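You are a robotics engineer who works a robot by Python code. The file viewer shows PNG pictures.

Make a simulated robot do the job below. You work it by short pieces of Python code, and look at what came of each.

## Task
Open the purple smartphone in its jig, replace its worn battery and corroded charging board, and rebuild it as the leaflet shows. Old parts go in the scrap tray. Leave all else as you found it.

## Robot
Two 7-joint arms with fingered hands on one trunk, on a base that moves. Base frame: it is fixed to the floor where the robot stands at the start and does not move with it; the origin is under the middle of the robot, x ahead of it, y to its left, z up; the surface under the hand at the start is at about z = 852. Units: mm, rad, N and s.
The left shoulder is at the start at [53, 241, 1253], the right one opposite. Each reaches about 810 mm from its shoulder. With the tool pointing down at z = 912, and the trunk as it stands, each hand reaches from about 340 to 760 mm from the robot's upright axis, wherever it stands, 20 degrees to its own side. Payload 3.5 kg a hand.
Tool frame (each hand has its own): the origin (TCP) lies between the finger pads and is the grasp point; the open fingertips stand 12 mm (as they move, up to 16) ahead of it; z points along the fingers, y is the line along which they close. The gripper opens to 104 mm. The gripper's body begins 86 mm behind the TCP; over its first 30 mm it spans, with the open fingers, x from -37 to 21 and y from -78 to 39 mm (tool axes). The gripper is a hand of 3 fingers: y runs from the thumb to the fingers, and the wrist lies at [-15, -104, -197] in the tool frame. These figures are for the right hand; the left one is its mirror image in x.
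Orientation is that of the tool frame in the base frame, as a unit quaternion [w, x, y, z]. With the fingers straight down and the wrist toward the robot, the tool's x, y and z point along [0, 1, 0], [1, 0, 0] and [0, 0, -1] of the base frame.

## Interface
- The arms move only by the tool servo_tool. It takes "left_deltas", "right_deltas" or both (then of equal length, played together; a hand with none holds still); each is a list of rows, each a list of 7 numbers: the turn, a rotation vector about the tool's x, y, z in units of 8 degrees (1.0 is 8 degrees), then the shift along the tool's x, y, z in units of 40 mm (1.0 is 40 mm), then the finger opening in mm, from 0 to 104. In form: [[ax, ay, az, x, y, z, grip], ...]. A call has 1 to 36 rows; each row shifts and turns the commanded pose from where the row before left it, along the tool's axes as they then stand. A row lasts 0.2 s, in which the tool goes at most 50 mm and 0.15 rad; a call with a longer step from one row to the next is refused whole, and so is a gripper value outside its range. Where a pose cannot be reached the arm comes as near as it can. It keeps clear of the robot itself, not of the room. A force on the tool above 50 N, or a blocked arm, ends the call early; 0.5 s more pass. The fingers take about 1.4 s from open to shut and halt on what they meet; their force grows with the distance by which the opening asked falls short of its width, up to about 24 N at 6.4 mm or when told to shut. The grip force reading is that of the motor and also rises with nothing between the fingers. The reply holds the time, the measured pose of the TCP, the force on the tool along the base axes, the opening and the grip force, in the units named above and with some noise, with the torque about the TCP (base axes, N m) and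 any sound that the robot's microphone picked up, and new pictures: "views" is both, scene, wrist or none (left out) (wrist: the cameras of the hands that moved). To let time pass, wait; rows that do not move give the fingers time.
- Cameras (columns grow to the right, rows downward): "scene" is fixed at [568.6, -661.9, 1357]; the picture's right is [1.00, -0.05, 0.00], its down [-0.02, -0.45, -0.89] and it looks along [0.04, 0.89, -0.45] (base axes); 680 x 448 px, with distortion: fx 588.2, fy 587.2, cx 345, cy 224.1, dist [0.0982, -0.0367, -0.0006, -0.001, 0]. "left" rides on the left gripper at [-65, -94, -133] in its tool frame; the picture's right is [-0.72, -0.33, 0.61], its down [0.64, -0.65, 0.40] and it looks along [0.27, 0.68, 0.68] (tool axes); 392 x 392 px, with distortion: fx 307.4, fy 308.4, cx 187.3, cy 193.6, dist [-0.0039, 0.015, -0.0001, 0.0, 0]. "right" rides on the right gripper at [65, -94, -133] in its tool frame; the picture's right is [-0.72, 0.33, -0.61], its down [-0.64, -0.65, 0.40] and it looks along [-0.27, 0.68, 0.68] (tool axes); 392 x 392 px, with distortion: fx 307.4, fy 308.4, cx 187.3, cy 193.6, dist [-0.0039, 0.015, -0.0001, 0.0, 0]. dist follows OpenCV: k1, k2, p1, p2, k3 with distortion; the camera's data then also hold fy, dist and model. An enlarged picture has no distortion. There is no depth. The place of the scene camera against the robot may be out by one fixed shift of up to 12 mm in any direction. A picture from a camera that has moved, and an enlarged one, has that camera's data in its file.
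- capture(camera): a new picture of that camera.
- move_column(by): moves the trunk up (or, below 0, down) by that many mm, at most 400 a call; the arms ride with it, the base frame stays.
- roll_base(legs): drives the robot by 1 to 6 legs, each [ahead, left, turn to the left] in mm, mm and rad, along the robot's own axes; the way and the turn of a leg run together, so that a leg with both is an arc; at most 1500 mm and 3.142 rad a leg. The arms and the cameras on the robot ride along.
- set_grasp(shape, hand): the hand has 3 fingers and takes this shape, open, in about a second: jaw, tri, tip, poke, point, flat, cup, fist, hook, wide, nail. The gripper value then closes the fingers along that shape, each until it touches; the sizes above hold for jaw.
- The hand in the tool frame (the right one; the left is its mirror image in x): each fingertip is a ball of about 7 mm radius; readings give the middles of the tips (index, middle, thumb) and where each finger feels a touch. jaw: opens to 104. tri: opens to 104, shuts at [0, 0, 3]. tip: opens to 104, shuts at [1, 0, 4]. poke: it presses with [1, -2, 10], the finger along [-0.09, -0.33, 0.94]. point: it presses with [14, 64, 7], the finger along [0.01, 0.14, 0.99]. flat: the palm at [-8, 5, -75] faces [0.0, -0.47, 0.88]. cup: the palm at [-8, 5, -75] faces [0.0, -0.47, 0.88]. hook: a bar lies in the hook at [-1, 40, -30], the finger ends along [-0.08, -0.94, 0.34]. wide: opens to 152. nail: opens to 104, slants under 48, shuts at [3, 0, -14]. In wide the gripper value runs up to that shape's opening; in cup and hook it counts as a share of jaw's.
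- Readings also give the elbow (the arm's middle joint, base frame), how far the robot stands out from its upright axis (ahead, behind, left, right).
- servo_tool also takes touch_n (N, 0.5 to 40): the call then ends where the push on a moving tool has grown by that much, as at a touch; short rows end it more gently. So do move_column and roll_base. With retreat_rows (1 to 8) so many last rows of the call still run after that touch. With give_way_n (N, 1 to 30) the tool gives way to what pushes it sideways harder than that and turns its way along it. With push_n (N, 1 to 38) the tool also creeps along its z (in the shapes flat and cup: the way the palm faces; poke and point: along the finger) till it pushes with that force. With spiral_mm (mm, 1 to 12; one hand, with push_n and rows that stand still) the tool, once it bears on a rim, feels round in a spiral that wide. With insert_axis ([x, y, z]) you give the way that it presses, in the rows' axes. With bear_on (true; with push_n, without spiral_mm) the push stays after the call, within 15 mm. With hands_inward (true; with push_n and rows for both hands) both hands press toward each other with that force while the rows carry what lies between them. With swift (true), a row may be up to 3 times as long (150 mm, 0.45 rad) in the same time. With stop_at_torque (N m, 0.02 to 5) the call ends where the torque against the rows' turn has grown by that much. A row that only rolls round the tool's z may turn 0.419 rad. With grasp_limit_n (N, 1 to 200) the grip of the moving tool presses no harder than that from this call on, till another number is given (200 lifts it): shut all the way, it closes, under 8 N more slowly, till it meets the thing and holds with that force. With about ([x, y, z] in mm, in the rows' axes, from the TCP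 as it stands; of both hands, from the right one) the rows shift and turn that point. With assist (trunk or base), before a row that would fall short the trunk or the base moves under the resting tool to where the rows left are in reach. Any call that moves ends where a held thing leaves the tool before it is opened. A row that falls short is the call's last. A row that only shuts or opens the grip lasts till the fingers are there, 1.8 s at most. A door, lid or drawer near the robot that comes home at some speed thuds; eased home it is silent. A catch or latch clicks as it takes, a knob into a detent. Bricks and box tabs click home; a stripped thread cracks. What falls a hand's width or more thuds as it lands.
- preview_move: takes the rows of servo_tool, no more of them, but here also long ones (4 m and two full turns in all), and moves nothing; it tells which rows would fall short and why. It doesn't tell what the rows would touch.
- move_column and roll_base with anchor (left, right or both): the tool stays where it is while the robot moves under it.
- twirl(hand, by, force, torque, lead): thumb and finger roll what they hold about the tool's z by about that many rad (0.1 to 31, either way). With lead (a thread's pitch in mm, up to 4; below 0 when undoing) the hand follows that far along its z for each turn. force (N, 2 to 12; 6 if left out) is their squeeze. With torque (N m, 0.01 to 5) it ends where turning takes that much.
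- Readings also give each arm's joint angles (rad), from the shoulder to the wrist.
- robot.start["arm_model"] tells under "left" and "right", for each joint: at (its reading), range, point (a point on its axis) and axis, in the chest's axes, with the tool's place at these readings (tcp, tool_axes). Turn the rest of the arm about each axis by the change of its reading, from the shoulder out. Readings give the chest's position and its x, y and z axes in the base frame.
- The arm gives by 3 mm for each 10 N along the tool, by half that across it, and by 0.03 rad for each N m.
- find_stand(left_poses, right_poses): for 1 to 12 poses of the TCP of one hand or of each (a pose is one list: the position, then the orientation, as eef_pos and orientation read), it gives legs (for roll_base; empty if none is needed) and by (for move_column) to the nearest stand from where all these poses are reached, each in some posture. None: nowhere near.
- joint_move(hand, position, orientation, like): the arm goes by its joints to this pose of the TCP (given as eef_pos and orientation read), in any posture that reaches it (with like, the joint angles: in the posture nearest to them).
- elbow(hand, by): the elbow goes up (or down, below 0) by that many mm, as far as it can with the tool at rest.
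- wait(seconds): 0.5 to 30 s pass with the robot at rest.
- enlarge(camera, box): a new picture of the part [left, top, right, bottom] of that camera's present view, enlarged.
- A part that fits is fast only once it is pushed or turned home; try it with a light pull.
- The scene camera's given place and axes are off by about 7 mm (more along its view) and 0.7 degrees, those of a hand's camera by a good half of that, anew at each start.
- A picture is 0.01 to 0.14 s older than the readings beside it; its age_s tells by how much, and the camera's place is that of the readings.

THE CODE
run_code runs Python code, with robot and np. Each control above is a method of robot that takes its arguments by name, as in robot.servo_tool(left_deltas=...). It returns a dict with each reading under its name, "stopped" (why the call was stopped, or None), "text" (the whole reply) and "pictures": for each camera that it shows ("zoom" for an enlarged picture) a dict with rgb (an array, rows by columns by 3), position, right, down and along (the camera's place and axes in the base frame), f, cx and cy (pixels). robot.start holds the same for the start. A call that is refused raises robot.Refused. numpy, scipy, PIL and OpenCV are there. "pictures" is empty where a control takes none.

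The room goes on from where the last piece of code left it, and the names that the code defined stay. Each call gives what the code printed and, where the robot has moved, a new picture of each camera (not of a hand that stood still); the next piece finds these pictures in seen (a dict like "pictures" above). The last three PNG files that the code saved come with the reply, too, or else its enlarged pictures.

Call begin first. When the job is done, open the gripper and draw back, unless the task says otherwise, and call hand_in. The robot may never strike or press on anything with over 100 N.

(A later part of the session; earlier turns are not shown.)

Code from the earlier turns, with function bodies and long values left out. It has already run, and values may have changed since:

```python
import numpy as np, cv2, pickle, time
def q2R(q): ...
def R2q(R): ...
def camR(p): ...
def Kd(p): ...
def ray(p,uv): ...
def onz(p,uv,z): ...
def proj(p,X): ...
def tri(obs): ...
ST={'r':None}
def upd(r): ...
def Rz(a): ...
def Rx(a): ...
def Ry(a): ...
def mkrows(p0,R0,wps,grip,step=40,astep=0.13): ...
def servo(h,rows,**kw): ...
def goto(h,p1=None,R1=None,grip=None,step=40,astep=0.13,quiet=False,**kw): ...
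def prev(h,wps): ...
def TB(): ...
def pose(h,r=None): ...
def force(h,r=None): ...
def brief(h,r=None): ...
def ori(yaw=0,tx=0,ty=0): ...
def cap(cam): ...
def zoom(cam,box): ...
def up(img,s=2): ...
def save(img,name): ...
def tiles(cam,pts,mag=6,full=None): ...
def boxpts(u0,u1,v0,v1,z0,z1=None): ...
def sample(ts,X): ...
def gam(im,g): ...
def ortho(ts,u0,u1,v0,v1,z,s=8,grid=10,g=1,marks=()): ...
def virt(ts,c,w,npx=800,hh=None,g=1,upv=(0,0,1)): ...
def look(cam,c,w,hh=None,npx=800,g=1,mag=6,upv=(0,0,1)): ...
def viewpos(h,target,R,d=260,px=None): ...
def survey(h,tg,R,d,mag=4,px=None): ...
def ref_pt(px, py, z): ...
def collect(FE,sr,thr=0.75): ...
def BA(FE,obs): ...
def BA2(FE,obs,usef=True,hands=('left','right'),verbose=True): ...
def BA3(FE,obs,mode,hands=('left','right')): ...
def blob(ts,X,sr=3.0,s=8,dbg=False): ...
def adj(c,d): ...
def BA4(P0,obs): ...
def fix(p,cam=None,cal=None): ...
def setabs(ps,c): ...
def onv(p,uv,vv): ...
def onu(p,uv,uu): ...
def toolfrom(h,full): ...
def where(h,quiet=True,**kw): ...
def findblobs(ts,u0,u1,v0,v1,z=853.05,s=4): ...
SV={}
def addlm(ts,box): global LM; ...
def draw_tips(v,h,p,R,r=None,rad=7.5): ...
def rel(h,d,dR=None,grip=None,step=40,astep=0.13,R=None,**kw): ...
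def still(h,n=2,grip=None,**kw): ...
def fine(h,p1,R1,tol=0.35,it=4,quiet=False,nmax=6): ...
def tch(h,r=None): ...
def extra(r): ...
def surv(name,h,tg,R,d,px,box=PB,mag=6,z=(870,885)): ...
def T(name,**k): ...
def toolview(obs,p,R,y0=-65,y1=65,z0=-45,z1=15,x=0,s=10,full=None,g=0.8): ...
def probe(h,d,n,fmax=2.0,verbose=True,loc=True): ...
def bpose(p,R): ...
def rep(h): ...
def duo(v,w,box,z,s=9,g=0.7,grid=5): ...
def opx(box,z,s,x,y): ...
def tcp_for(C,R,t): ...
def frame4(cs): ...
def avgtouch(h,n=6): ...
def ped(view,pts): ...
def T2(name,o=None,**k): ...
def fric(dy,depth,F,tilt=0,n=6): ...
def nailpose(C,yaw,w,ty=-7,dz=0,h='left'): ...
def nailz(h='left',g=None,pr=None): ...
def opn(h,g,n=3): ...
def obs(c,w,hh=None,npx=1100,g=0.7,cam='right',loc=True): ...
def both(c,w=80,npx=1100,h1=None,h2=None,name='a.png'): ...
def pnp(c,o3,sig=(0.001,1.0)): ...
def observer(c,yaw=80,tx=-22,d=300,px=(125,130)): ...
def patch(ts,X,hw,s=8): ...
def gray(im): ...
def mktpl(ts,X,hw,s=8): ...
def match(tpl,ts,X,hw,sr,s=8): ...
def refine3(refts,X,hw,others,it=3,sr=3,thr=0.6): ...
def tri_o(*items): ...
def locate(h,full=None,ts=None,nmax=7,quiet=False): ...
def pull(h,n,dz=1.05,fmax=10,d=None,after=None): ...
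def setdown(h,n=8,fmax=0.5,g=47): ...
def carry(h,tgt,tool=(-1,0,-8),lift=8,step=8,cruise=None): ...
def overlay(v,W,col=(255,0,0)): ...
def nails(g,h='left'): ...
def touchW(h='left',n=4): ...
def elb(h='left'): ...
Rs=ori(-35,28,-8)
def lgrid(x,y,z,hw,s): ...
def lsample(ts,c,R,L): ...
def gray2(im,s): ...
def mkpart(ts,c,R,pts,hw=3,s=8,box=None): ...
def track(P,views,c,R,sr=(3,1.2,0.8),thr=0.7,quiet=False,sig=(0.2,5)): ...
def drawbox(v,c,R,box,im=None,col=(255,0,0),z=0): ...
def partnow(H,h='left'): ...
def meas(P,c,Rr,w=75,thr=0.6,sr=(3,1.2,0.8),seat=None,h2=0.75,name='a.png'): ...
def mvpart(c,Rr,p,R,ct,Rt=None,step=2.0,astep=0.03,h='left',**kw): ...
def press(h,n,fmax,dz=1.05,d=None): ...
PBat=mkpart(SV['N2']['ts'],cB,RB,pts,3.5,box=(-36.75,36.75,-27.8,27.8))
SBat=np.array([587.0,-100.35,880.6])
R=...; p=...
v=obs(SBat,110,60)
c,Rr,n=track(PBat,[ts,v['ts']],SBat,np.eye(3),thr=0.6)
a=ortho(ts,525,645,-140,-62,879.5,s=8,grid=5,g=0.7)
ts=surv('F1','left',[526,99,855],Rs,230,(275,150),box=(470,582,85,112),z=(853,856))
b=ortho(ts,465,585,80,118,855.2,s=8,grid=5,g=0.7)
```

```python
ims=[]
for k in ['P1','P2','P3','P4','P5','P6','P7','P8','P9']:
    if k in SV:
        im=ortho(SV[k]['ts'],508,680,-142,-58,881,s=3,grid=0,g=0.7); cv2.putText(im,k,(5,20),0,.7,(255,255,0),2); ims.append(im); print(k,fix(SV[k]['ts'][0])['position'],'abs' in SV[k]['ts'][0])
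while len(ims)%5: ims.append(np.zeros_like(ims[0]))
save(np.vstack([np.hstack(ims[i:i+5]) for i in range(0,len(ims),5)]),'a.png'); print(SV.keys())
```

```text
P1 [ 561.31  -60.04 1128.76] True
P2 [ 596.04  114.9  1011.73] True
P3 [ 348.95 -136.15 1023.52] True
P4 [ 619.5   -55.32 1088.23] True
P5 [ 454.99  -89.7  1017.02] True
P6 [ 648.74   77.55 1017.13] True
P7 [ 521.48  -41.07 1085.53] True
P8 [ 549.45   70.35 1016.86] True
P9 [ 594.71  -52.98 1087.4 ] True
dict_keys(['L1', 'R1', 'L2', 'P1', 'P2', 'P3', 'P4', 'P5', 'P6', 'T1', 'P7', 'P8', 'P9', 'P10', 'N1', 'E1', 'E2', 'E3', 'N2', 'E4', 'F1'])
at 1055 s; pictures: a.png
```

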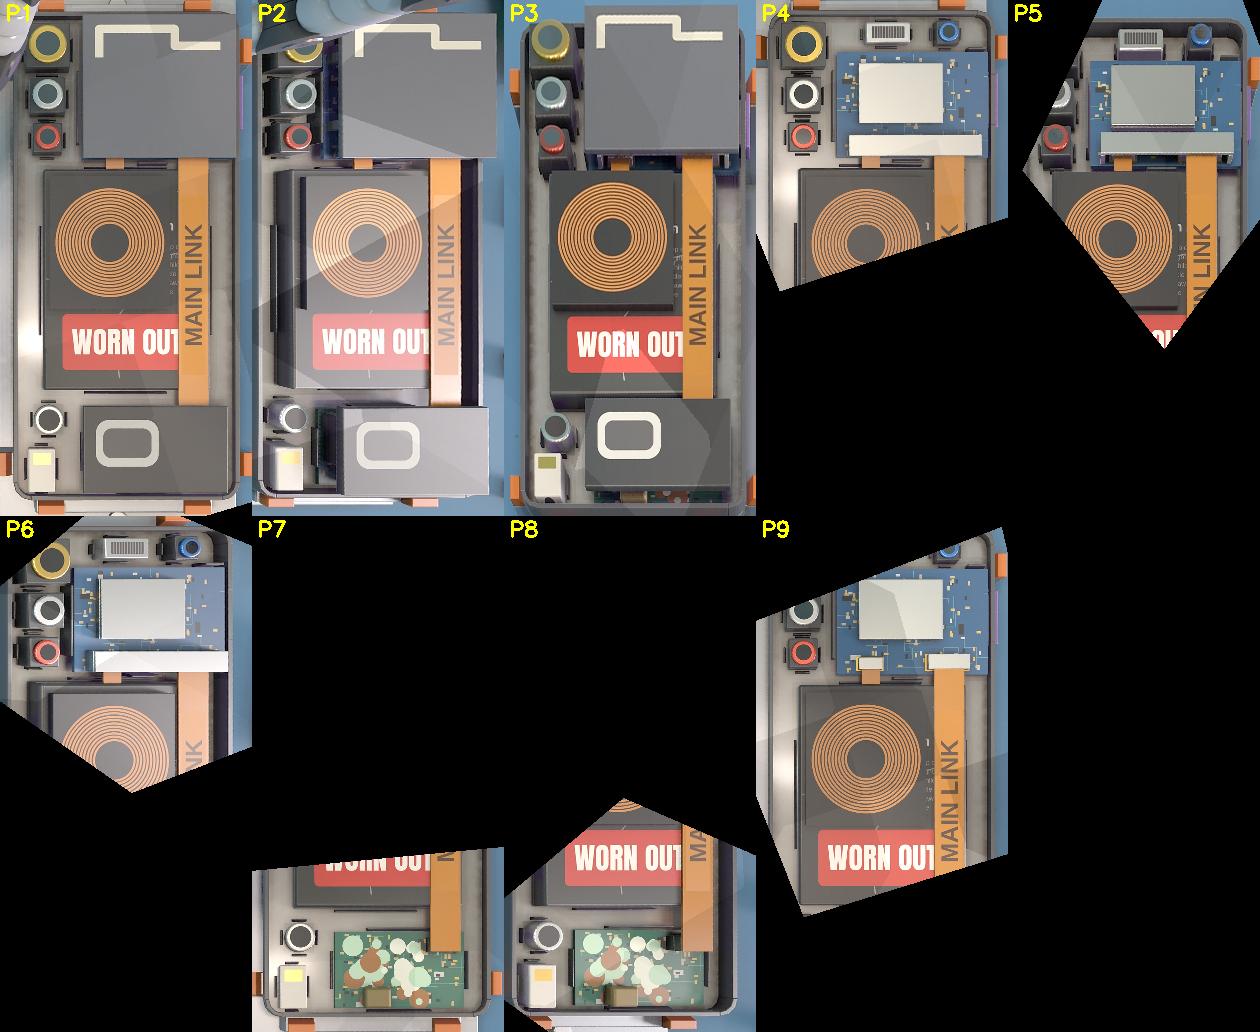

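```python
SF=np.array([584.5,-122.62,880.9])
PF=mkpart(SV['P9']['ts'],SF,np.eye(3),[(x,y,0) for x in np.arange(-18,20,3.0) for y in (-1.6,1.6)],2.6,box=(-49.55,49.5,-5,5))
for k in ('P1','P2','P3'): pass
print('seat check'); track(PF,[SV[k]['ts'] for k in ('P1','P2','P3','P9')],SF,np.eye(3),sr=(1.2,0.8))
cF,RF,n=track(PF,[SV['F1']['ts']],[525.5,101.4,855.2],Rz(0.7),sig=(0.02,0.3))
pl=cF+RF@np.array([-47.05,0,0]); print(pl)
Rg=Rz(0.7)@ori(-94,-2.9,-7)
pu,Ru=nailpose([pl[0]+0.3,pl[1],853.3],-93.3,10.0,-7); print(pu,Ru)
goto('left',pu+[0,0,70],Ru,step=20,astep=0.1); elb(); opn('left',10)
goto('left',pu+[0,0,12],Ru,step=15); elb()
p,R=fine('left',pu+[0,0,4],Ru,it=3); W=nailz()
x=obs(pl,70,50,cam='left'); save(drawbox(x,cF,RF,PF['box'],overlay(x,W)),'a.png')
```

```text
part with 26 of 26 patches
seat check
track n [26, 26, 26, 26] c [ 584.5  -122.58  881.06] rot [ 0.31  0.1  -0.01] res 0.027 sd [0.24 0.04 0.03] [0.01 0.01 0.01]
track n [26] c [525.53  99.28 855.08] rot [-0.28  0.34  0.59] res 0.009 sd [0.81 0.51 0.13] [0.02 0.05 0.21]
[478.48  98.79 855.37]
[480.92  97.84 845.21] [[ 0.99 -0.06 -0.12]
 [-0.05 -1.    0.05]
 [-0.12 -0.04 -0.99]]
left err [ 0.45 -2.65  1.29] rot [ 0.06 -0.13 -0.08]
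   elbow [ 365.64  413.31 1164.7 ] [1.536, 1.297, -1.665, 2.335, 1.833, -0.995, -0.712]
left err [-1.34  1.89 -1.71] rot [-0.02  0.01 -0.07]
   elbow [ 370.87  408.86 1142.7 ] [1.396, 1.253, -1.73, 2.253, 1.719, -0.88, -0.784]
 fine left n 6 e [ 2.48 -1.04 -7.58] er [-0.03 -0.05  0.05]
 fine left n 6 e [-0.14 -0.26  0.86] er [ 0.06 -0.02  0.04]
 fine left n 6 e [-0.1  -0.42 -0.8 ] er [ 0.06 -0.05  0.01]
 fine left n 6 e [-0.09 -0.45 -0.81] er [ 0.06 -0.05  0.01]
  nails idx [475.2   91.18 857.89] [483.63  91.08 858.33] th [483.32 106.85 858.13] [475.07 107.66 859.57]
at 1061 s; pictures: scene, left, a.png
```

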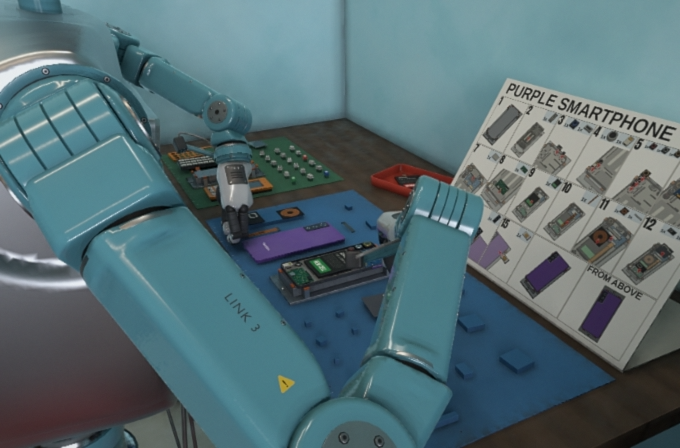

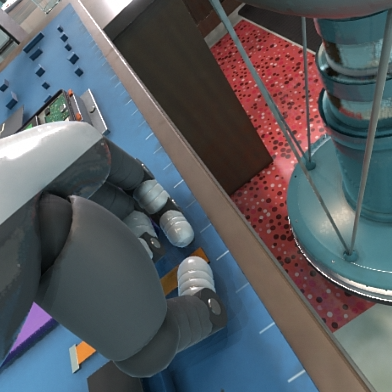

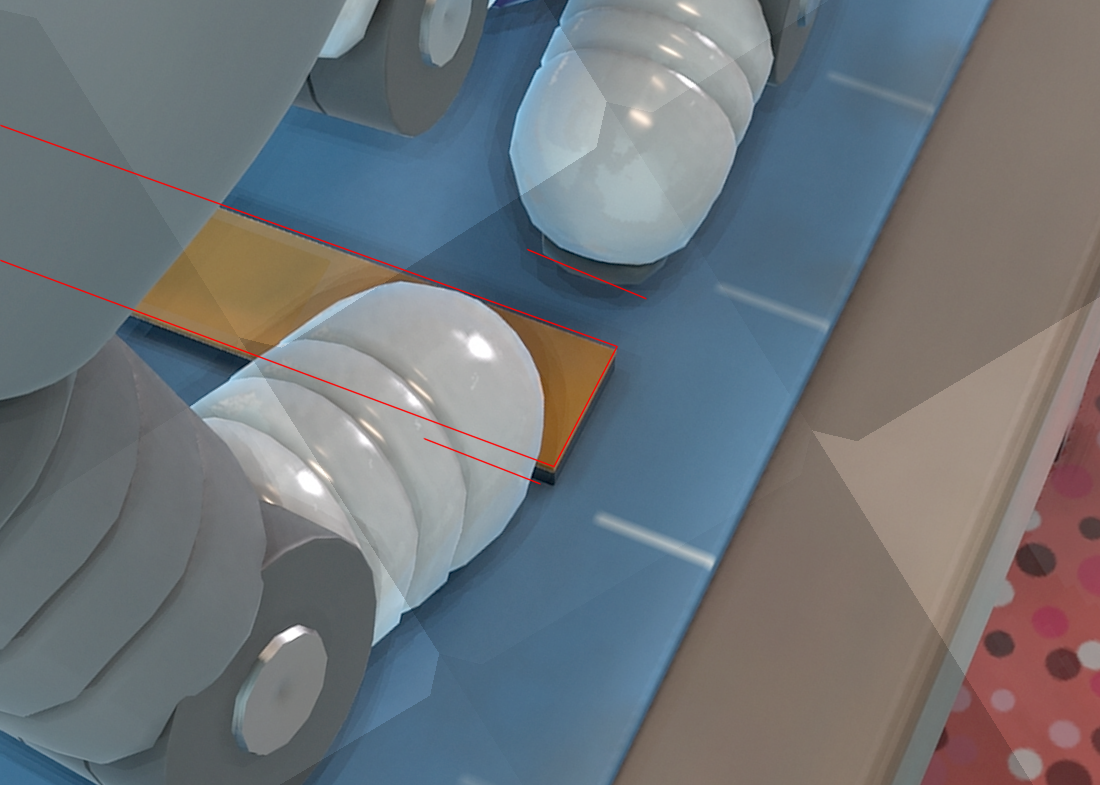

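```python
SF=np.array([584.5,-122.58,881.06])
p,f=probe('left',[0,0,-1.08],7,0.6); nailz()
r=still('left',5,grip=0,grasp_limit_n=7); rep('left'); touchW(n=2)
pull('left',3,fmax=3)
r=rel('left',[0,0,3],step=1.5); touchW(n=2)
x=obs(pl+[0,0,4],70,50,cam='left'); s=look('scene',cF+[0,0,2],140,60,1100,0.8)
save(np.vstack([x['rgb'],s['rgb']]),'a.png')
```

```text
0 [481.03  98.21 848.45] F [ 0.34 -0.32  0.6 ] gap 10.7 None
   1 [480.94  98.27 847.6 ] F [-0.22 -0.33 -0.01] gap 10.7 None
   2 [481.01  98.31 846.25] F [0.3  0.11 0.19] gap 10.7 None
   3 [481.03  98.2  845.15] F [0.01 0.25 0.2 ] gap 10.7 None
   4 [480.88  98.01 844.75] F [ 0.56 -0.1   2.23] gap 11.0 [[-3.9, 13.6, -6.8], None, None]
  nails idx [475.04  90.8  852.75] [483.46  90.69 853.2 ] th [483.18 106.76 853.02] [474.92 107.58 854.45]
   left p [483.01  97.85 845.1 ] F [ 0.34 -0.17  2.02] gap 5.9 gf 7.4 [[-4.0, 4.9, -8.0], None, [-3.3, -6.3, -8.1]]
   idx [-3.2  5.1 -8.4] mid None th [-3.35 -6.15 -8.7 ] F [0.86 0.21 1.44] gap,gf [5.9  7.45] tips [ -3.6   8.9 -13.8  -3.4 -11.6 -15.3]
   tcp [481.18  98.11 844.57] touch world [array([478.7,  92.8, 853.1]), None, array([479.2, 104. , 853.9])]
   left p [482.92  97.9  845.2 ] F [0.17 0.09 0.17] gap 5.5 gf 7.2 [[-2.5, 4.5, -7.6], None, [-3.7, -6.3, -8.3]]
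   left p [482.85  99.68 847.4 ] F [-0.01 -0.09 -0.08] gap 5.4 gf 7.6 [[-3.2, 4.3, -8.0], None, [-3.6, -6.3, -8.1]]
   left p [483.67  99.31 847.4 ] F [-0.21  0.09 -0.34] gap 5.4 gf 7.2 [[-2.4, 4.3, -6.8], None, [-3.4, -6.2, -8.2]]
   idx [-2.75  4.   -8.15] mid None th [-2.9  -5.7  -8.35] F [-0.    0.18 -0.14] gap,gf [5.4 6.7] tips [ -3.6   8.9 -13.8  -3.4 -11.6 -15.3]
   tcp [481.01  98.19 850.23] touch world [array([479. ,  93.9, 858.5]), None, array([479.5, 103.6, 859.1])]
at 1075 s; pictures: scene, left, a.png
```

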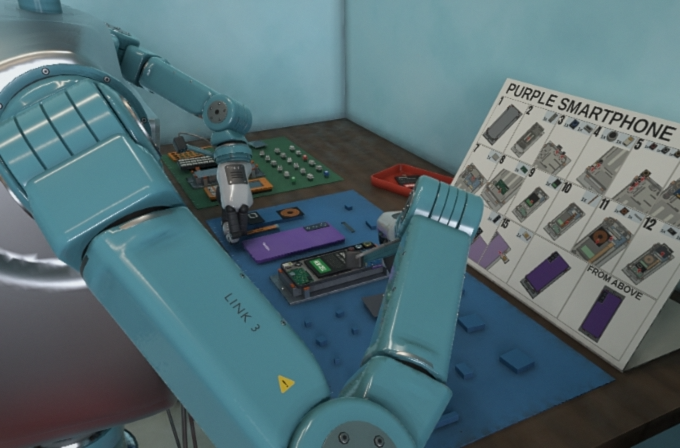

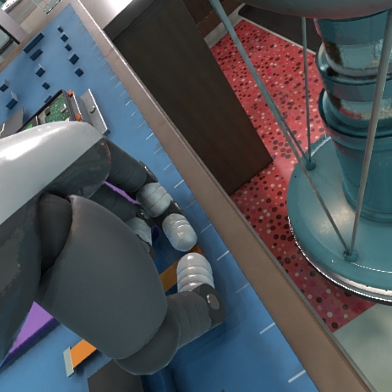

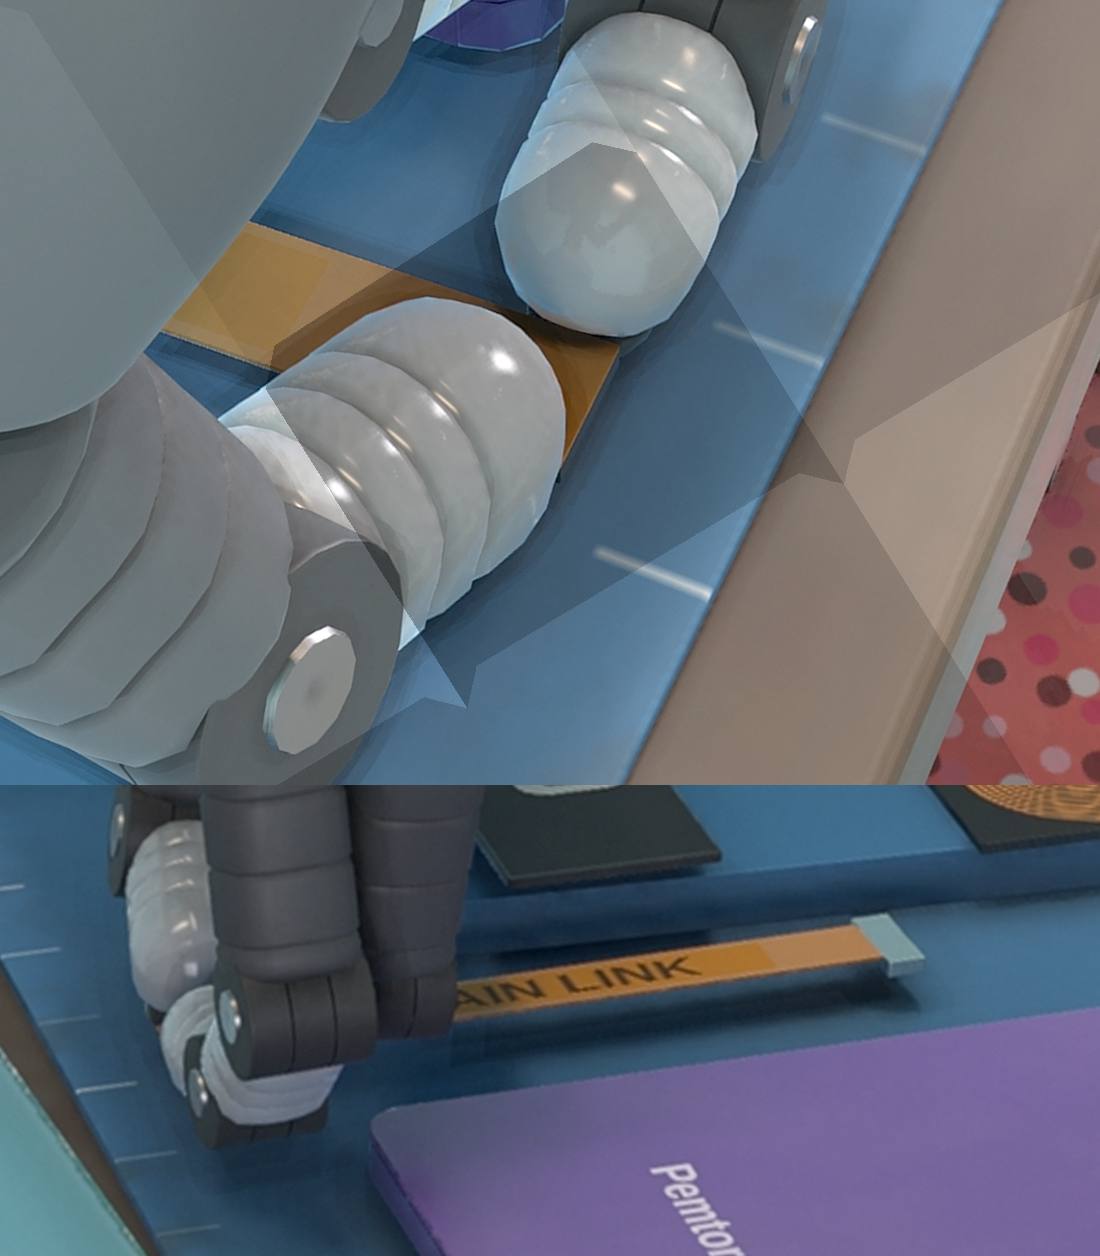

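```python
p,R,n=where('left'); c=cF+[0,0,5.5]; Rr=RF; HF=(R.T@(c-p),R.T@Rr)
c,Rr,st=mvpart(c,Rr,p,R,[c[0]+3,c[1],872],step=3)
for tgt in ([560,20,882],[580,-40,890],SF+[0,0,8]):
    if st: break
    c,Rr,p,R=partnow(HF); c,Rr,st=mvpart(c,Rr,p,R,tgt,np.eye(3),step=5,astep=0.01); elb()
if not st:
    c,Rr,p,R=partnow(HF)
    v=obs(c,130,50); 
    c2,R2,n=track(PF,[v['ts']],c,Rr,sr=(5,1.5,0.8),thr=0.6,sig=(0.03,1.0))
    x=obs(c+[30,0,0],70,50,cam='left')
    save(np.vstack([drawbox(v,c2,R2,PF['box']),drawbox(x,c2,R2,PF['box'])]),'a.png')
```

```text
STOPPED: stopped in row 4 (left hand): the held thing left the tool; the commanded pose is now the measured one
   left p [485.68  98.4  857.6 ] F [0.21 0.23 0.5 ] gap 0.1 gf 5.7 None
  >> heard: thud | stopped in row 4 (left hand): the held thing left the tool; the commanded pose is now the measured one
at 1076 s; pictures: scene, left, 7174_zoom.png, 7175_zoom.png, 7176_zoom.png
```

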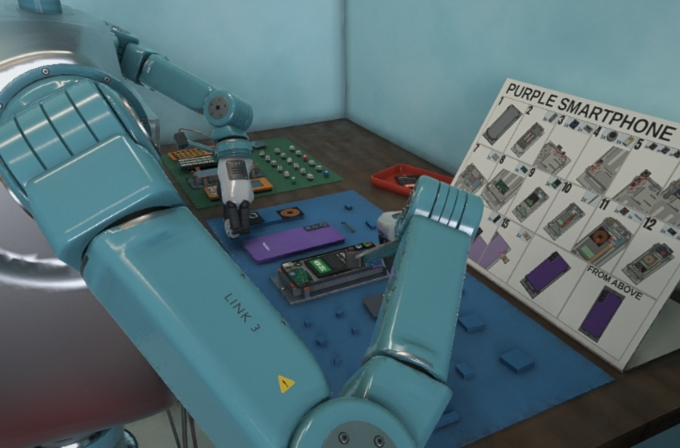

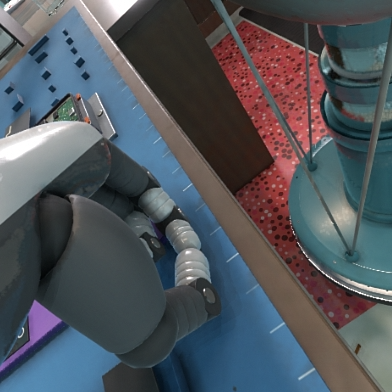

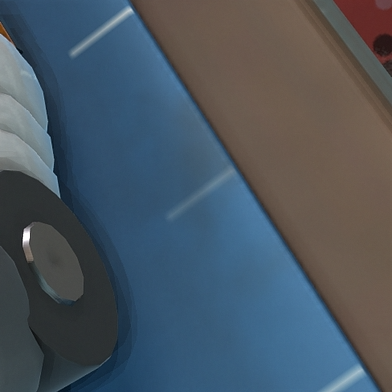

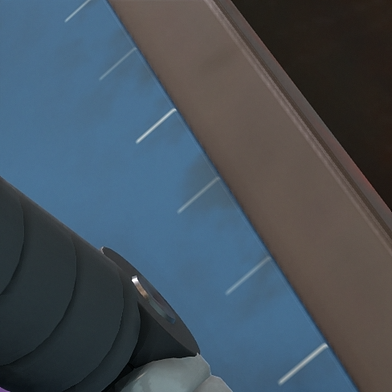

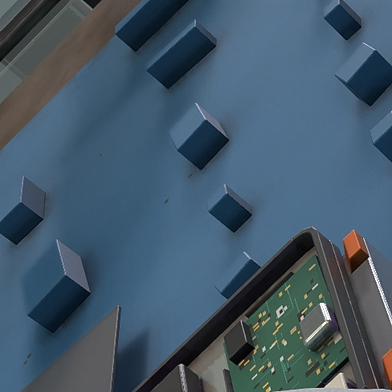

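```python
l=cap('left'); z=zoom('left',[325,315,391,381]); z2=zoom('left',[260,230,391,361])
save(np.hstack([up(z['rgb'],2),up(z2['rgb'],2)]),'a.png')
X=onz(l,[(358,348)],1.0); print(X, TB()@X, l['position'])
save(up(cap('scene')['rgb'],2),'b.png')
print(ST['r']['text'])
```

```text
[471.52  77.93   1.  ] [397.44 265.41   1.  ] [442.74 182.04 999.67]
time_s: 1076.1
left_eef_pos: [401.9, 289.9, 857.6]
left_orientation: [-0.011, 0.981, 0.182, -0.064]
left_ft_force: [0.1, 0.3, 0.5]
left_moment: [-0.01, 0.0, 0.02]
left_finger_gap: 0.1
left_finger_force: 5.7
left_shape: nail
left_fingertips: [[-3.6, 5.0, -13.9], [9.3, -3.8, -47.9], [-2.5, -6.4, -15.0]]
left_joint angles: [1.393, 1.243, -1.712, 2.239, 1.728, -0.888, -0.785]
left_elbow: [172.3, 527.9, 1141.8]
right_eef_pos: [654.5, 18.3, 925.0]
right_orientation: [-0.003, -0.035, 0.991, 0.129]
right_ft_force: [0.6, 0.5, 0.5]
right_moment: [0.01, 0.0, 0.0]
right_finger_gap: 60.3
right_finger_force: 0.1
right_shape: tip
right_fingertips: [[0.2, 36.8, 4.7], [-8.8, -4.0, -46.7], [-0.3, -37.2, 3.5]]
right_joint angles: [0.532, 0.895, -0.482, 2.166, 1.41, -1.072, -0.449]
right_elbow: [570.4, -375.4, 1011.1]
left joints allow a turn about the tool's z of: [3.316, -0.698]
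trunk travel left (down, up): [-283.0, 471.0]
robot x, y, heading: [217.6, -18.8, 0.43]
stands out: [445.0, 240.0, 582.0, 545.0]
chest position: [263.7, -0.1, 1188.1]
chest axes: [[0.9006, 0.411, -0.1416], [-0.4152, 0.9097, 0.0], [0.1289, 0.0588, 0.9899]]
heard: thud
stopped in row 4 (left hand): the held thing left the tool; the commanded pose is now the measured one
at 1077 s; pictures: a.png, b.png
```

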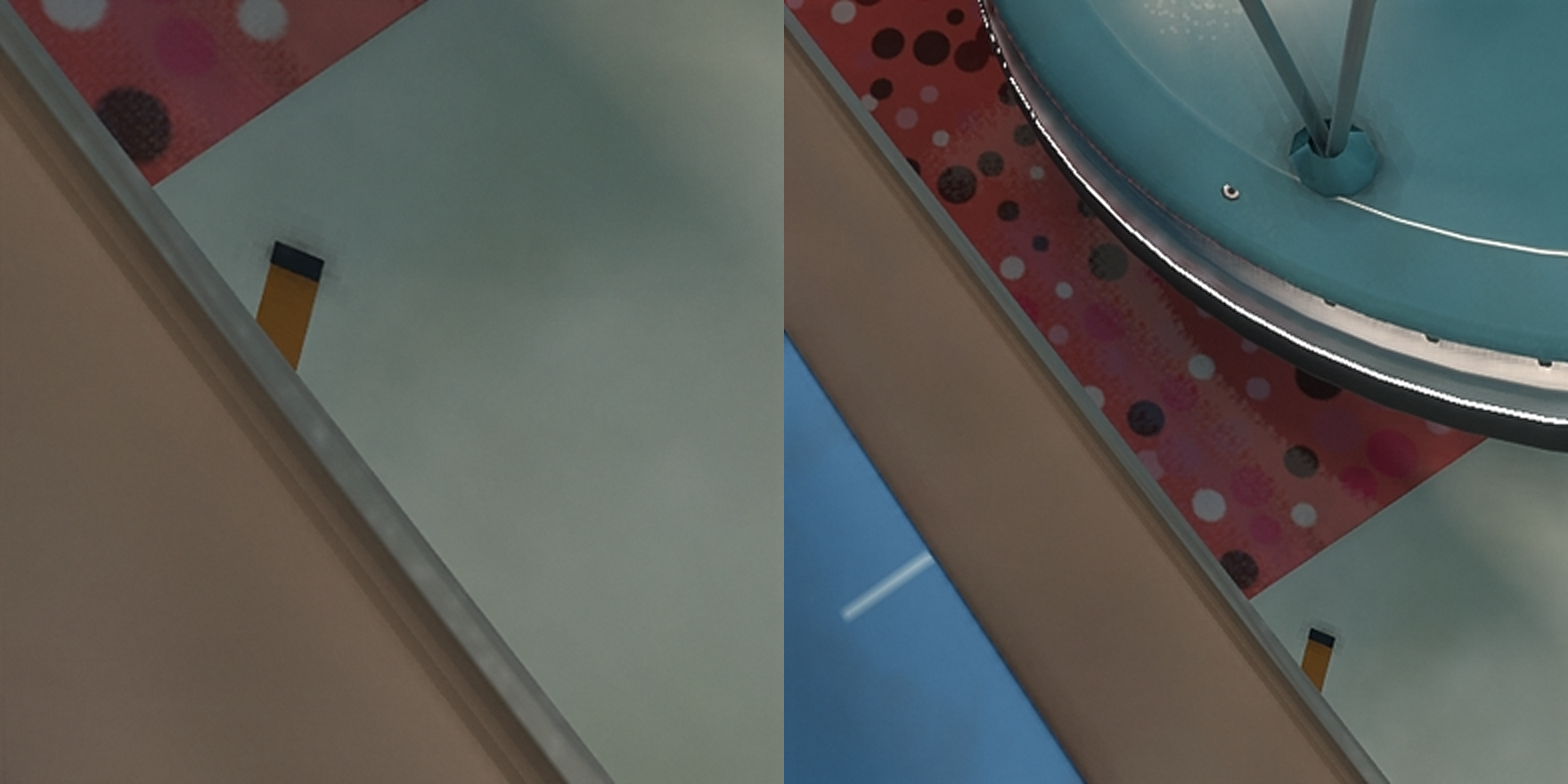

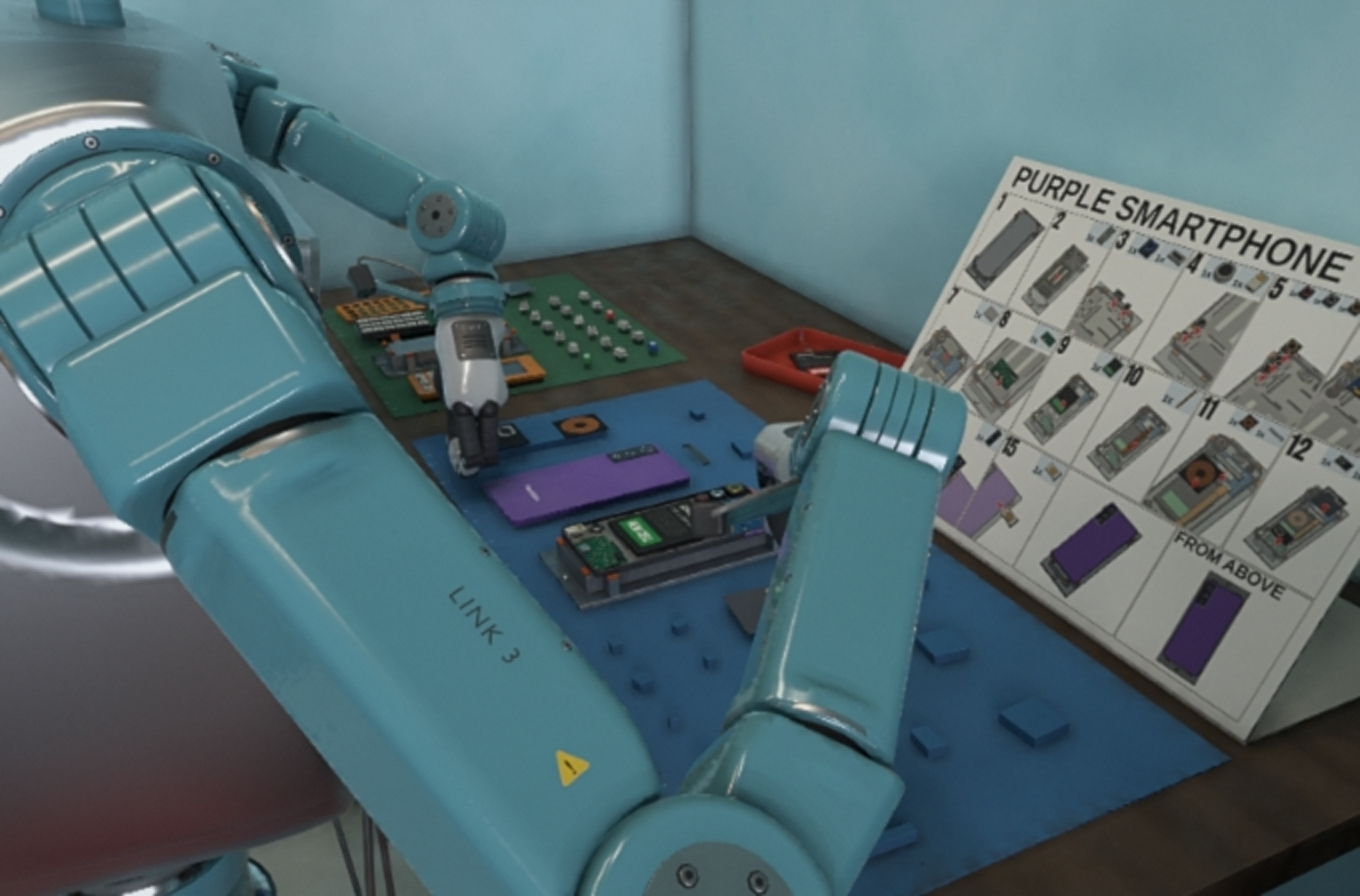

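```python
rel('left',[0,0,60],step=15); opn('left',20)
def fs(p,R,h='left'):
    r=robot.find_stand(**{h+'_poses':[bpose(p,R)]}); return r['text']
for z in (200,120,80,50,20,0):
    for tx in (0,-25,25):
        print(z,tx,fs([300,80,z],ori(0,tx,0))[:200])
```

```text
200 0 legs: None
by: None
200 -25 legs: None
by: None
200 25 legs: None
by: None
120 0 legs: None
by: None
120 -25 legs: None
by: None
120 25 legs: None
by: None
80 0 legs: None
by: None
80 -25 legs: None
by: None
80 25 legs: None
by: None
50 0 legs: None
by: None
50 -25 legs: None
by: None
50 25 legs: None
by: None
20 0 legs: None
by: None
20 -25 legs: None
by: None
20 25 legs: None
by: None
0 0 legs: None
by: None
0 -25 legs: None
by: None
0 25 legs: None
by: None
at 1079 s; pictures: scene, left
```

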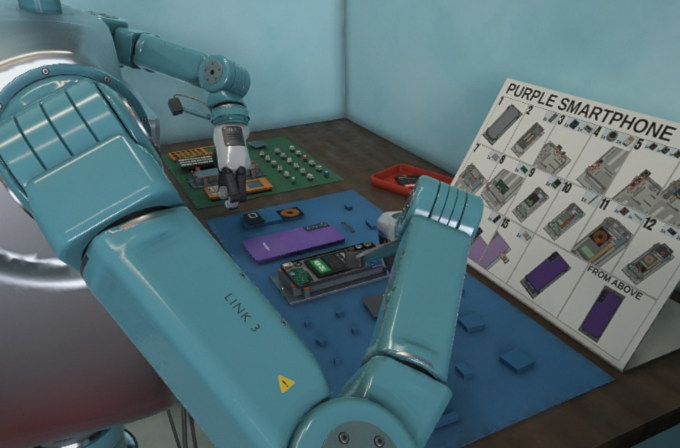

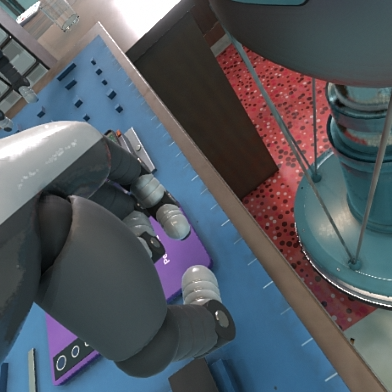

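```python
import time
for z in (500,400,300,250,200,150,100):
    t=time.time(); print(z,repr(fs([100,100,z],ori(0,0,0))),repr(fs([100,100,z],ori(0,25,0))),round(time.time()-t,1))
print(robot.start['text'][:1500])
AM=robot.start['arm_model']['left']; P=np.array(AM['point']); print(np.linalg.norm(np.diff(np.vstack([P,AM['tcp']]),axis=0),axis=1))
```

```text
500 'legs: []\nby: -200.0' 'legs: []\nby: -100.0' 0.5
400 'legs: [[-75.0, -75.0, 0.0]]\nby: -200.0' 'legs: []\nby: -200.0' 0.5
300 'legs: [[-300.0, -75.0, 0.0]]\nby: -200.0' 'legs: [[-150.0, -75.0, 0.0]]\nby: -200.0' 0.5
250 'legs: [[-300.0, -75.0, 0.0]]\nby: -200.0' 'legs: [[-225.0, -75.0, 0.0]]\nby: -200.0' 0.5
200 'legs: None\nby: None' 'legs: None\nby: None' 0.5
150 'legs: None\nby: None' 'legs: None\nby: None' 0.4
100 'legs: None\nby: None' 'legs: None\nby: None' 0.5
time_s: 0.0
left_eef_pos: [388.3, 250.5, 993.8]
left_orientation: [0.0, 0.707, 0.707, 0.0]
left_ft_force: [-0.6, -0.2, 0.7]
left_moment: [0.01, -0.01, -0.03]
left_finger_gap: 103.6
left_finger_force: 0.0
left_shape: jaw
left_fingertips: [[-5.4, 57.5, 2.8], [11.1, 59.3, 3.9], [-0.2, -58.2, 1.5]]
left_joint angles: [0.251, 0.517, -0.117, 2.492, 0.408, -1.876, 0.497]
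left_elbow: [122.4, 384.8, 996.8]
right_eef_pos: [529.0, -45.9, 1096.4]
right_orientation: [0.0, 0.707, 0.707, -0.001]
right_ft_force: [-0.6, -0.7, 0.1]
right_moment: [0.0, -0.02, -0.01]
right_finger_gap: 103.4
right_finger_force: 0.0
right_shape: jaw
right_fingertips: [[6.5, 57.2, 3.4], [-11.4, 58.4, 2.9], [0.2, -59.9, 2.0]]
right_joint angles: [1.623, 0.375, -1.389, 1.758, 0.934, -1.593, 1.316]
right_elbow: [344.2, -327.4, 1243.6]
trunk travel left (down, up): [-349.0, 405.0]
robot x, y, heading: [-2.1, -0.4, 0.003]
stands out: [605.0, 240.0, 455.0, 385.0]
chest position: [33.3, -0.1, 1255.3]
chest axes: [[0.9958, 0.0, -0.0916], [0.0, 1.0, 0.0], [0.0916, 0.0, 0.9958]]
[ 67.    90.47 213.09  93.6  189.28  55.   169.7 ]
at 1079 s; pictures: scene
```

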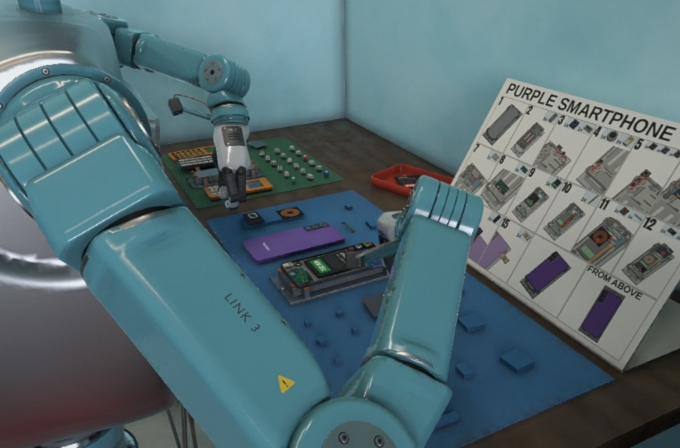

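```python
rel('right',[0,-30,130])
ims=[]
goto('left',[600,150,1080],ori(-60),step=30,astep=0.12); elb()
for p_,R_ in (([620,260,1060],ori(10,5,0)),([600,330,1080],ori(60,0,0)),):
    prev('left',[(p_,R_)])
    goto('left',p_,R_,step=30,astep=0.12); elb(); upd(robot.wait(seconds=0.5)); ims.append(up(cap('left')['rgb'],2))
save(np.hstack(ims),'a.png')
s=look('scene',[600,400,880],520,260,1300,0.8); save(s['rgb'],'b.png')
```

```text
left err [-0.42 -0.73  1.2 ] rot [0.22 0.24 0.16]
   elbow [ 353.95  420.47 1202.4 ] [1.798, 1.339, -1.344, 2.119, 1.906, -1.201, -0.248]
every row is in reach
left fingertips at the last pose, as now bent (base frame): [[475.0, 500.0, 1070.0], [453.0, 500.0, 1106.0], [445.0, 480.0, 1074.0]]
left err [-0.76 -1.09 -1.8 ] rot [-0.58 -0.25  0.19]
   elbow [ 316.04  427.41 1198.  ] [1.754, 1.466, -1.333, 2.22, 1.302, -1.443, 0.929]
every row is in reach
left fingertips at the last pose, as now bent (base frame): [[416.0, 566.0, 1094.0], [402.0, 546.0, 1128.0], [412.0, 530.0, 1095.0]]
left err [-0.57  0.11  0.7 ] rot [0.21 0.15 0.15]
   elbow [ 334.18  425.79 1200.7 ] [1.819, 1.41, -1.339, 2.21, 1.121, -1.96, 1.656]
at 1088 s; pictures: scene, right, left, a.png, b.png
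```

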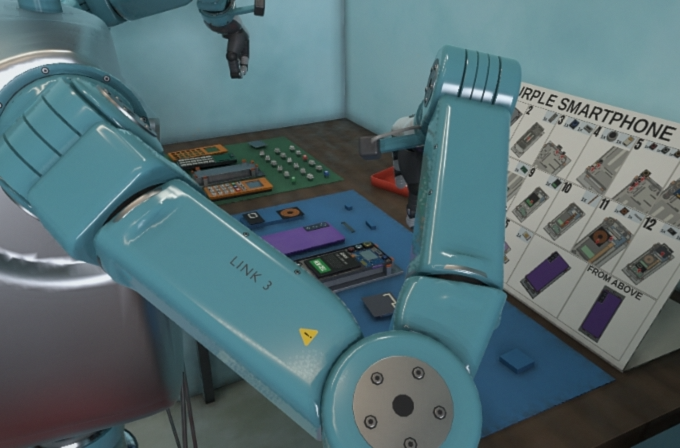

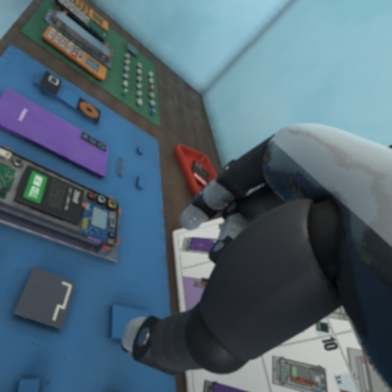

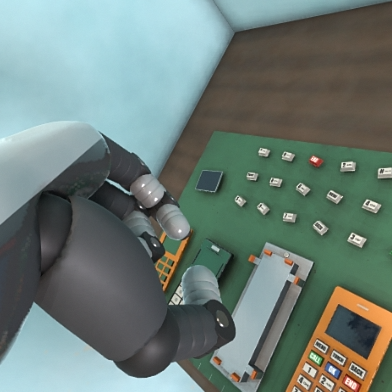

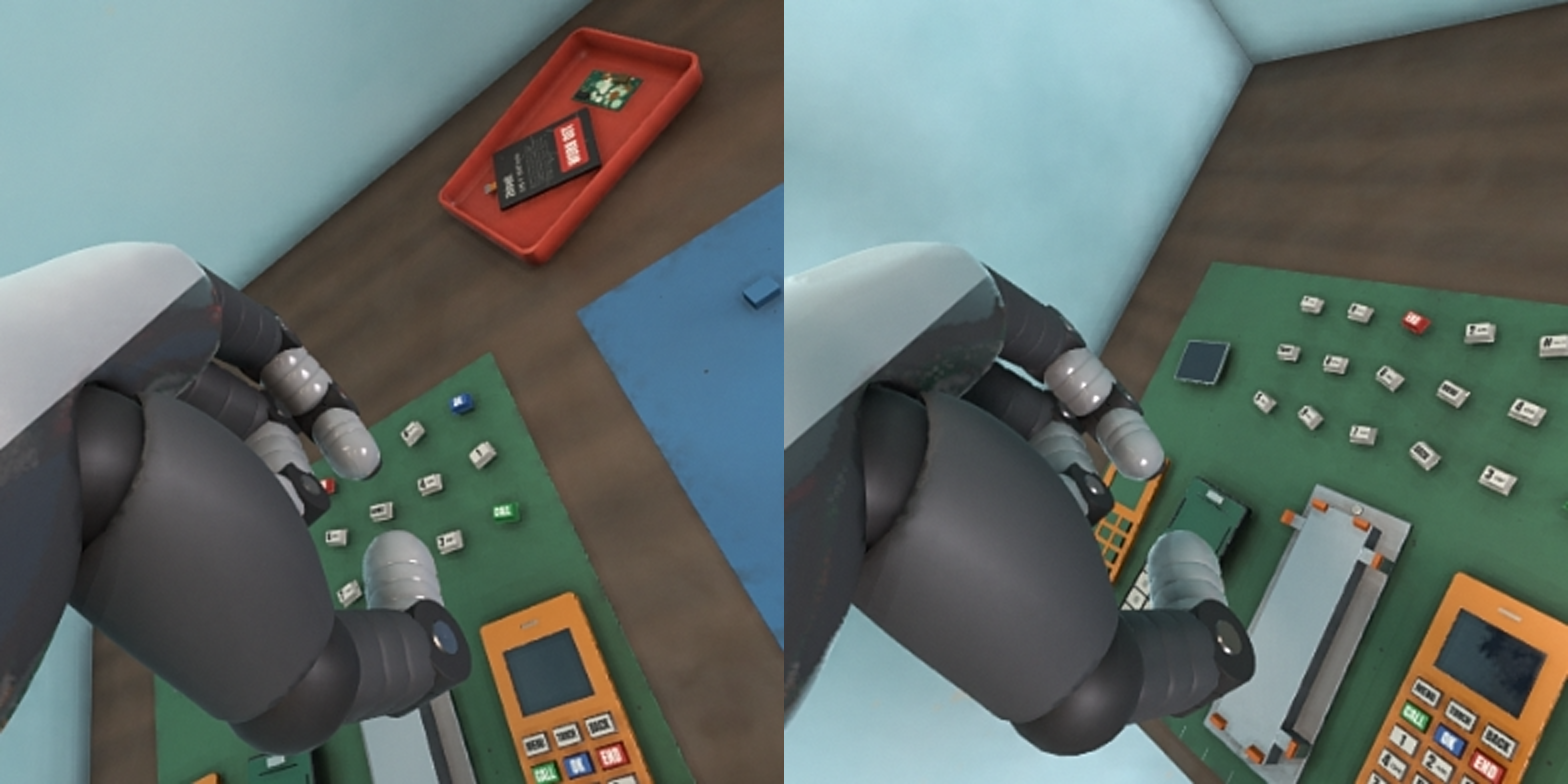

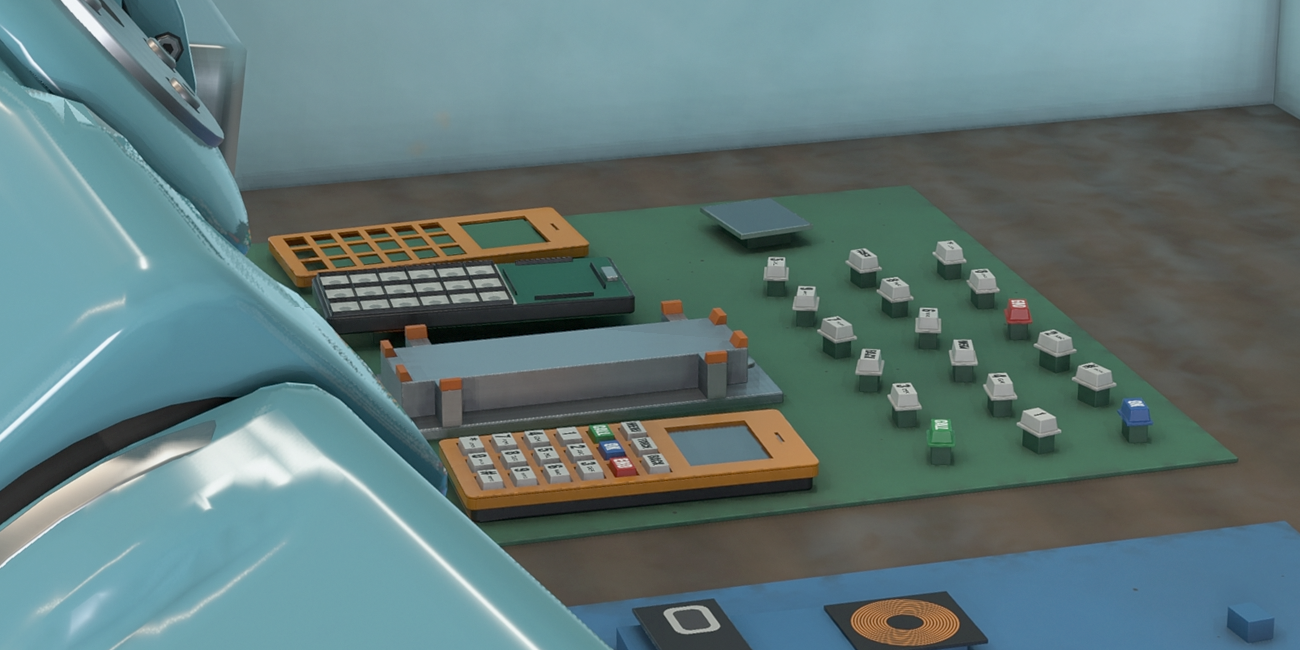

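```python
ims=[]
goto('left',[560,300,1090],ori(-30),step=30,astep=0.12); elb()
for p_,R_ in (([400,290,1090],ori(-100,0,0)),([330,300,1060],ori(-140,0,0))):
    r=prev('left',[(p_,R_)])
    if 'every row' not in r['text']: continue
    goto('left',p_,R_,step=30,astep=0.12); elb(); upd(robot.wait(seconds=0.5)); l=cap('left'); ims.append(up(l['rgb'],2)); SV['room%d'%len(ims)]=l
save(np.hstack(ims),'a.png')
```

```text
left err [ 0.72 -1.1   1.  ] rot [ 0.14 -0.44 -0.35]
   elbow [ 224.76  432.61 1181.3 ] [1.923, 1.772, -1.361, 2.119, 1.85, -1.299, -0.148]
every row is in reach
left fingertips at the last pose, as now bent (base frame): [[246.0, 411.0, 1105.0], [253.0, 434.0, 1139.0], [237.0, 446.0, 1106.0]]
left err [ 0.49 -0.25  1.  ] rot [0.03 0.11 0.58]
   elbow [ 183.37  425.55 1159.2 ] [2.049, 1.923, -1.408, 2.143, 2.424, -1.887, -1.22]
every row is in reach
left fingertips at the last pose, as now bent (base frame): [[165.0, 394.0, 1074.0], [185.0, 408.0, 1108.0], [181.0, 427.0, 1075.0]]
left err [-0.97 -0.08 -1.3 ] rot [ 0.16  0.02 -0.  ]
   elbow [ 148.7   410.07 1215.2 ] [1.539, 2.051, -1.155, 2.325, 2.402, -2.011, -1.969]
at 1097 s; pictures: scene, left, a.png
```

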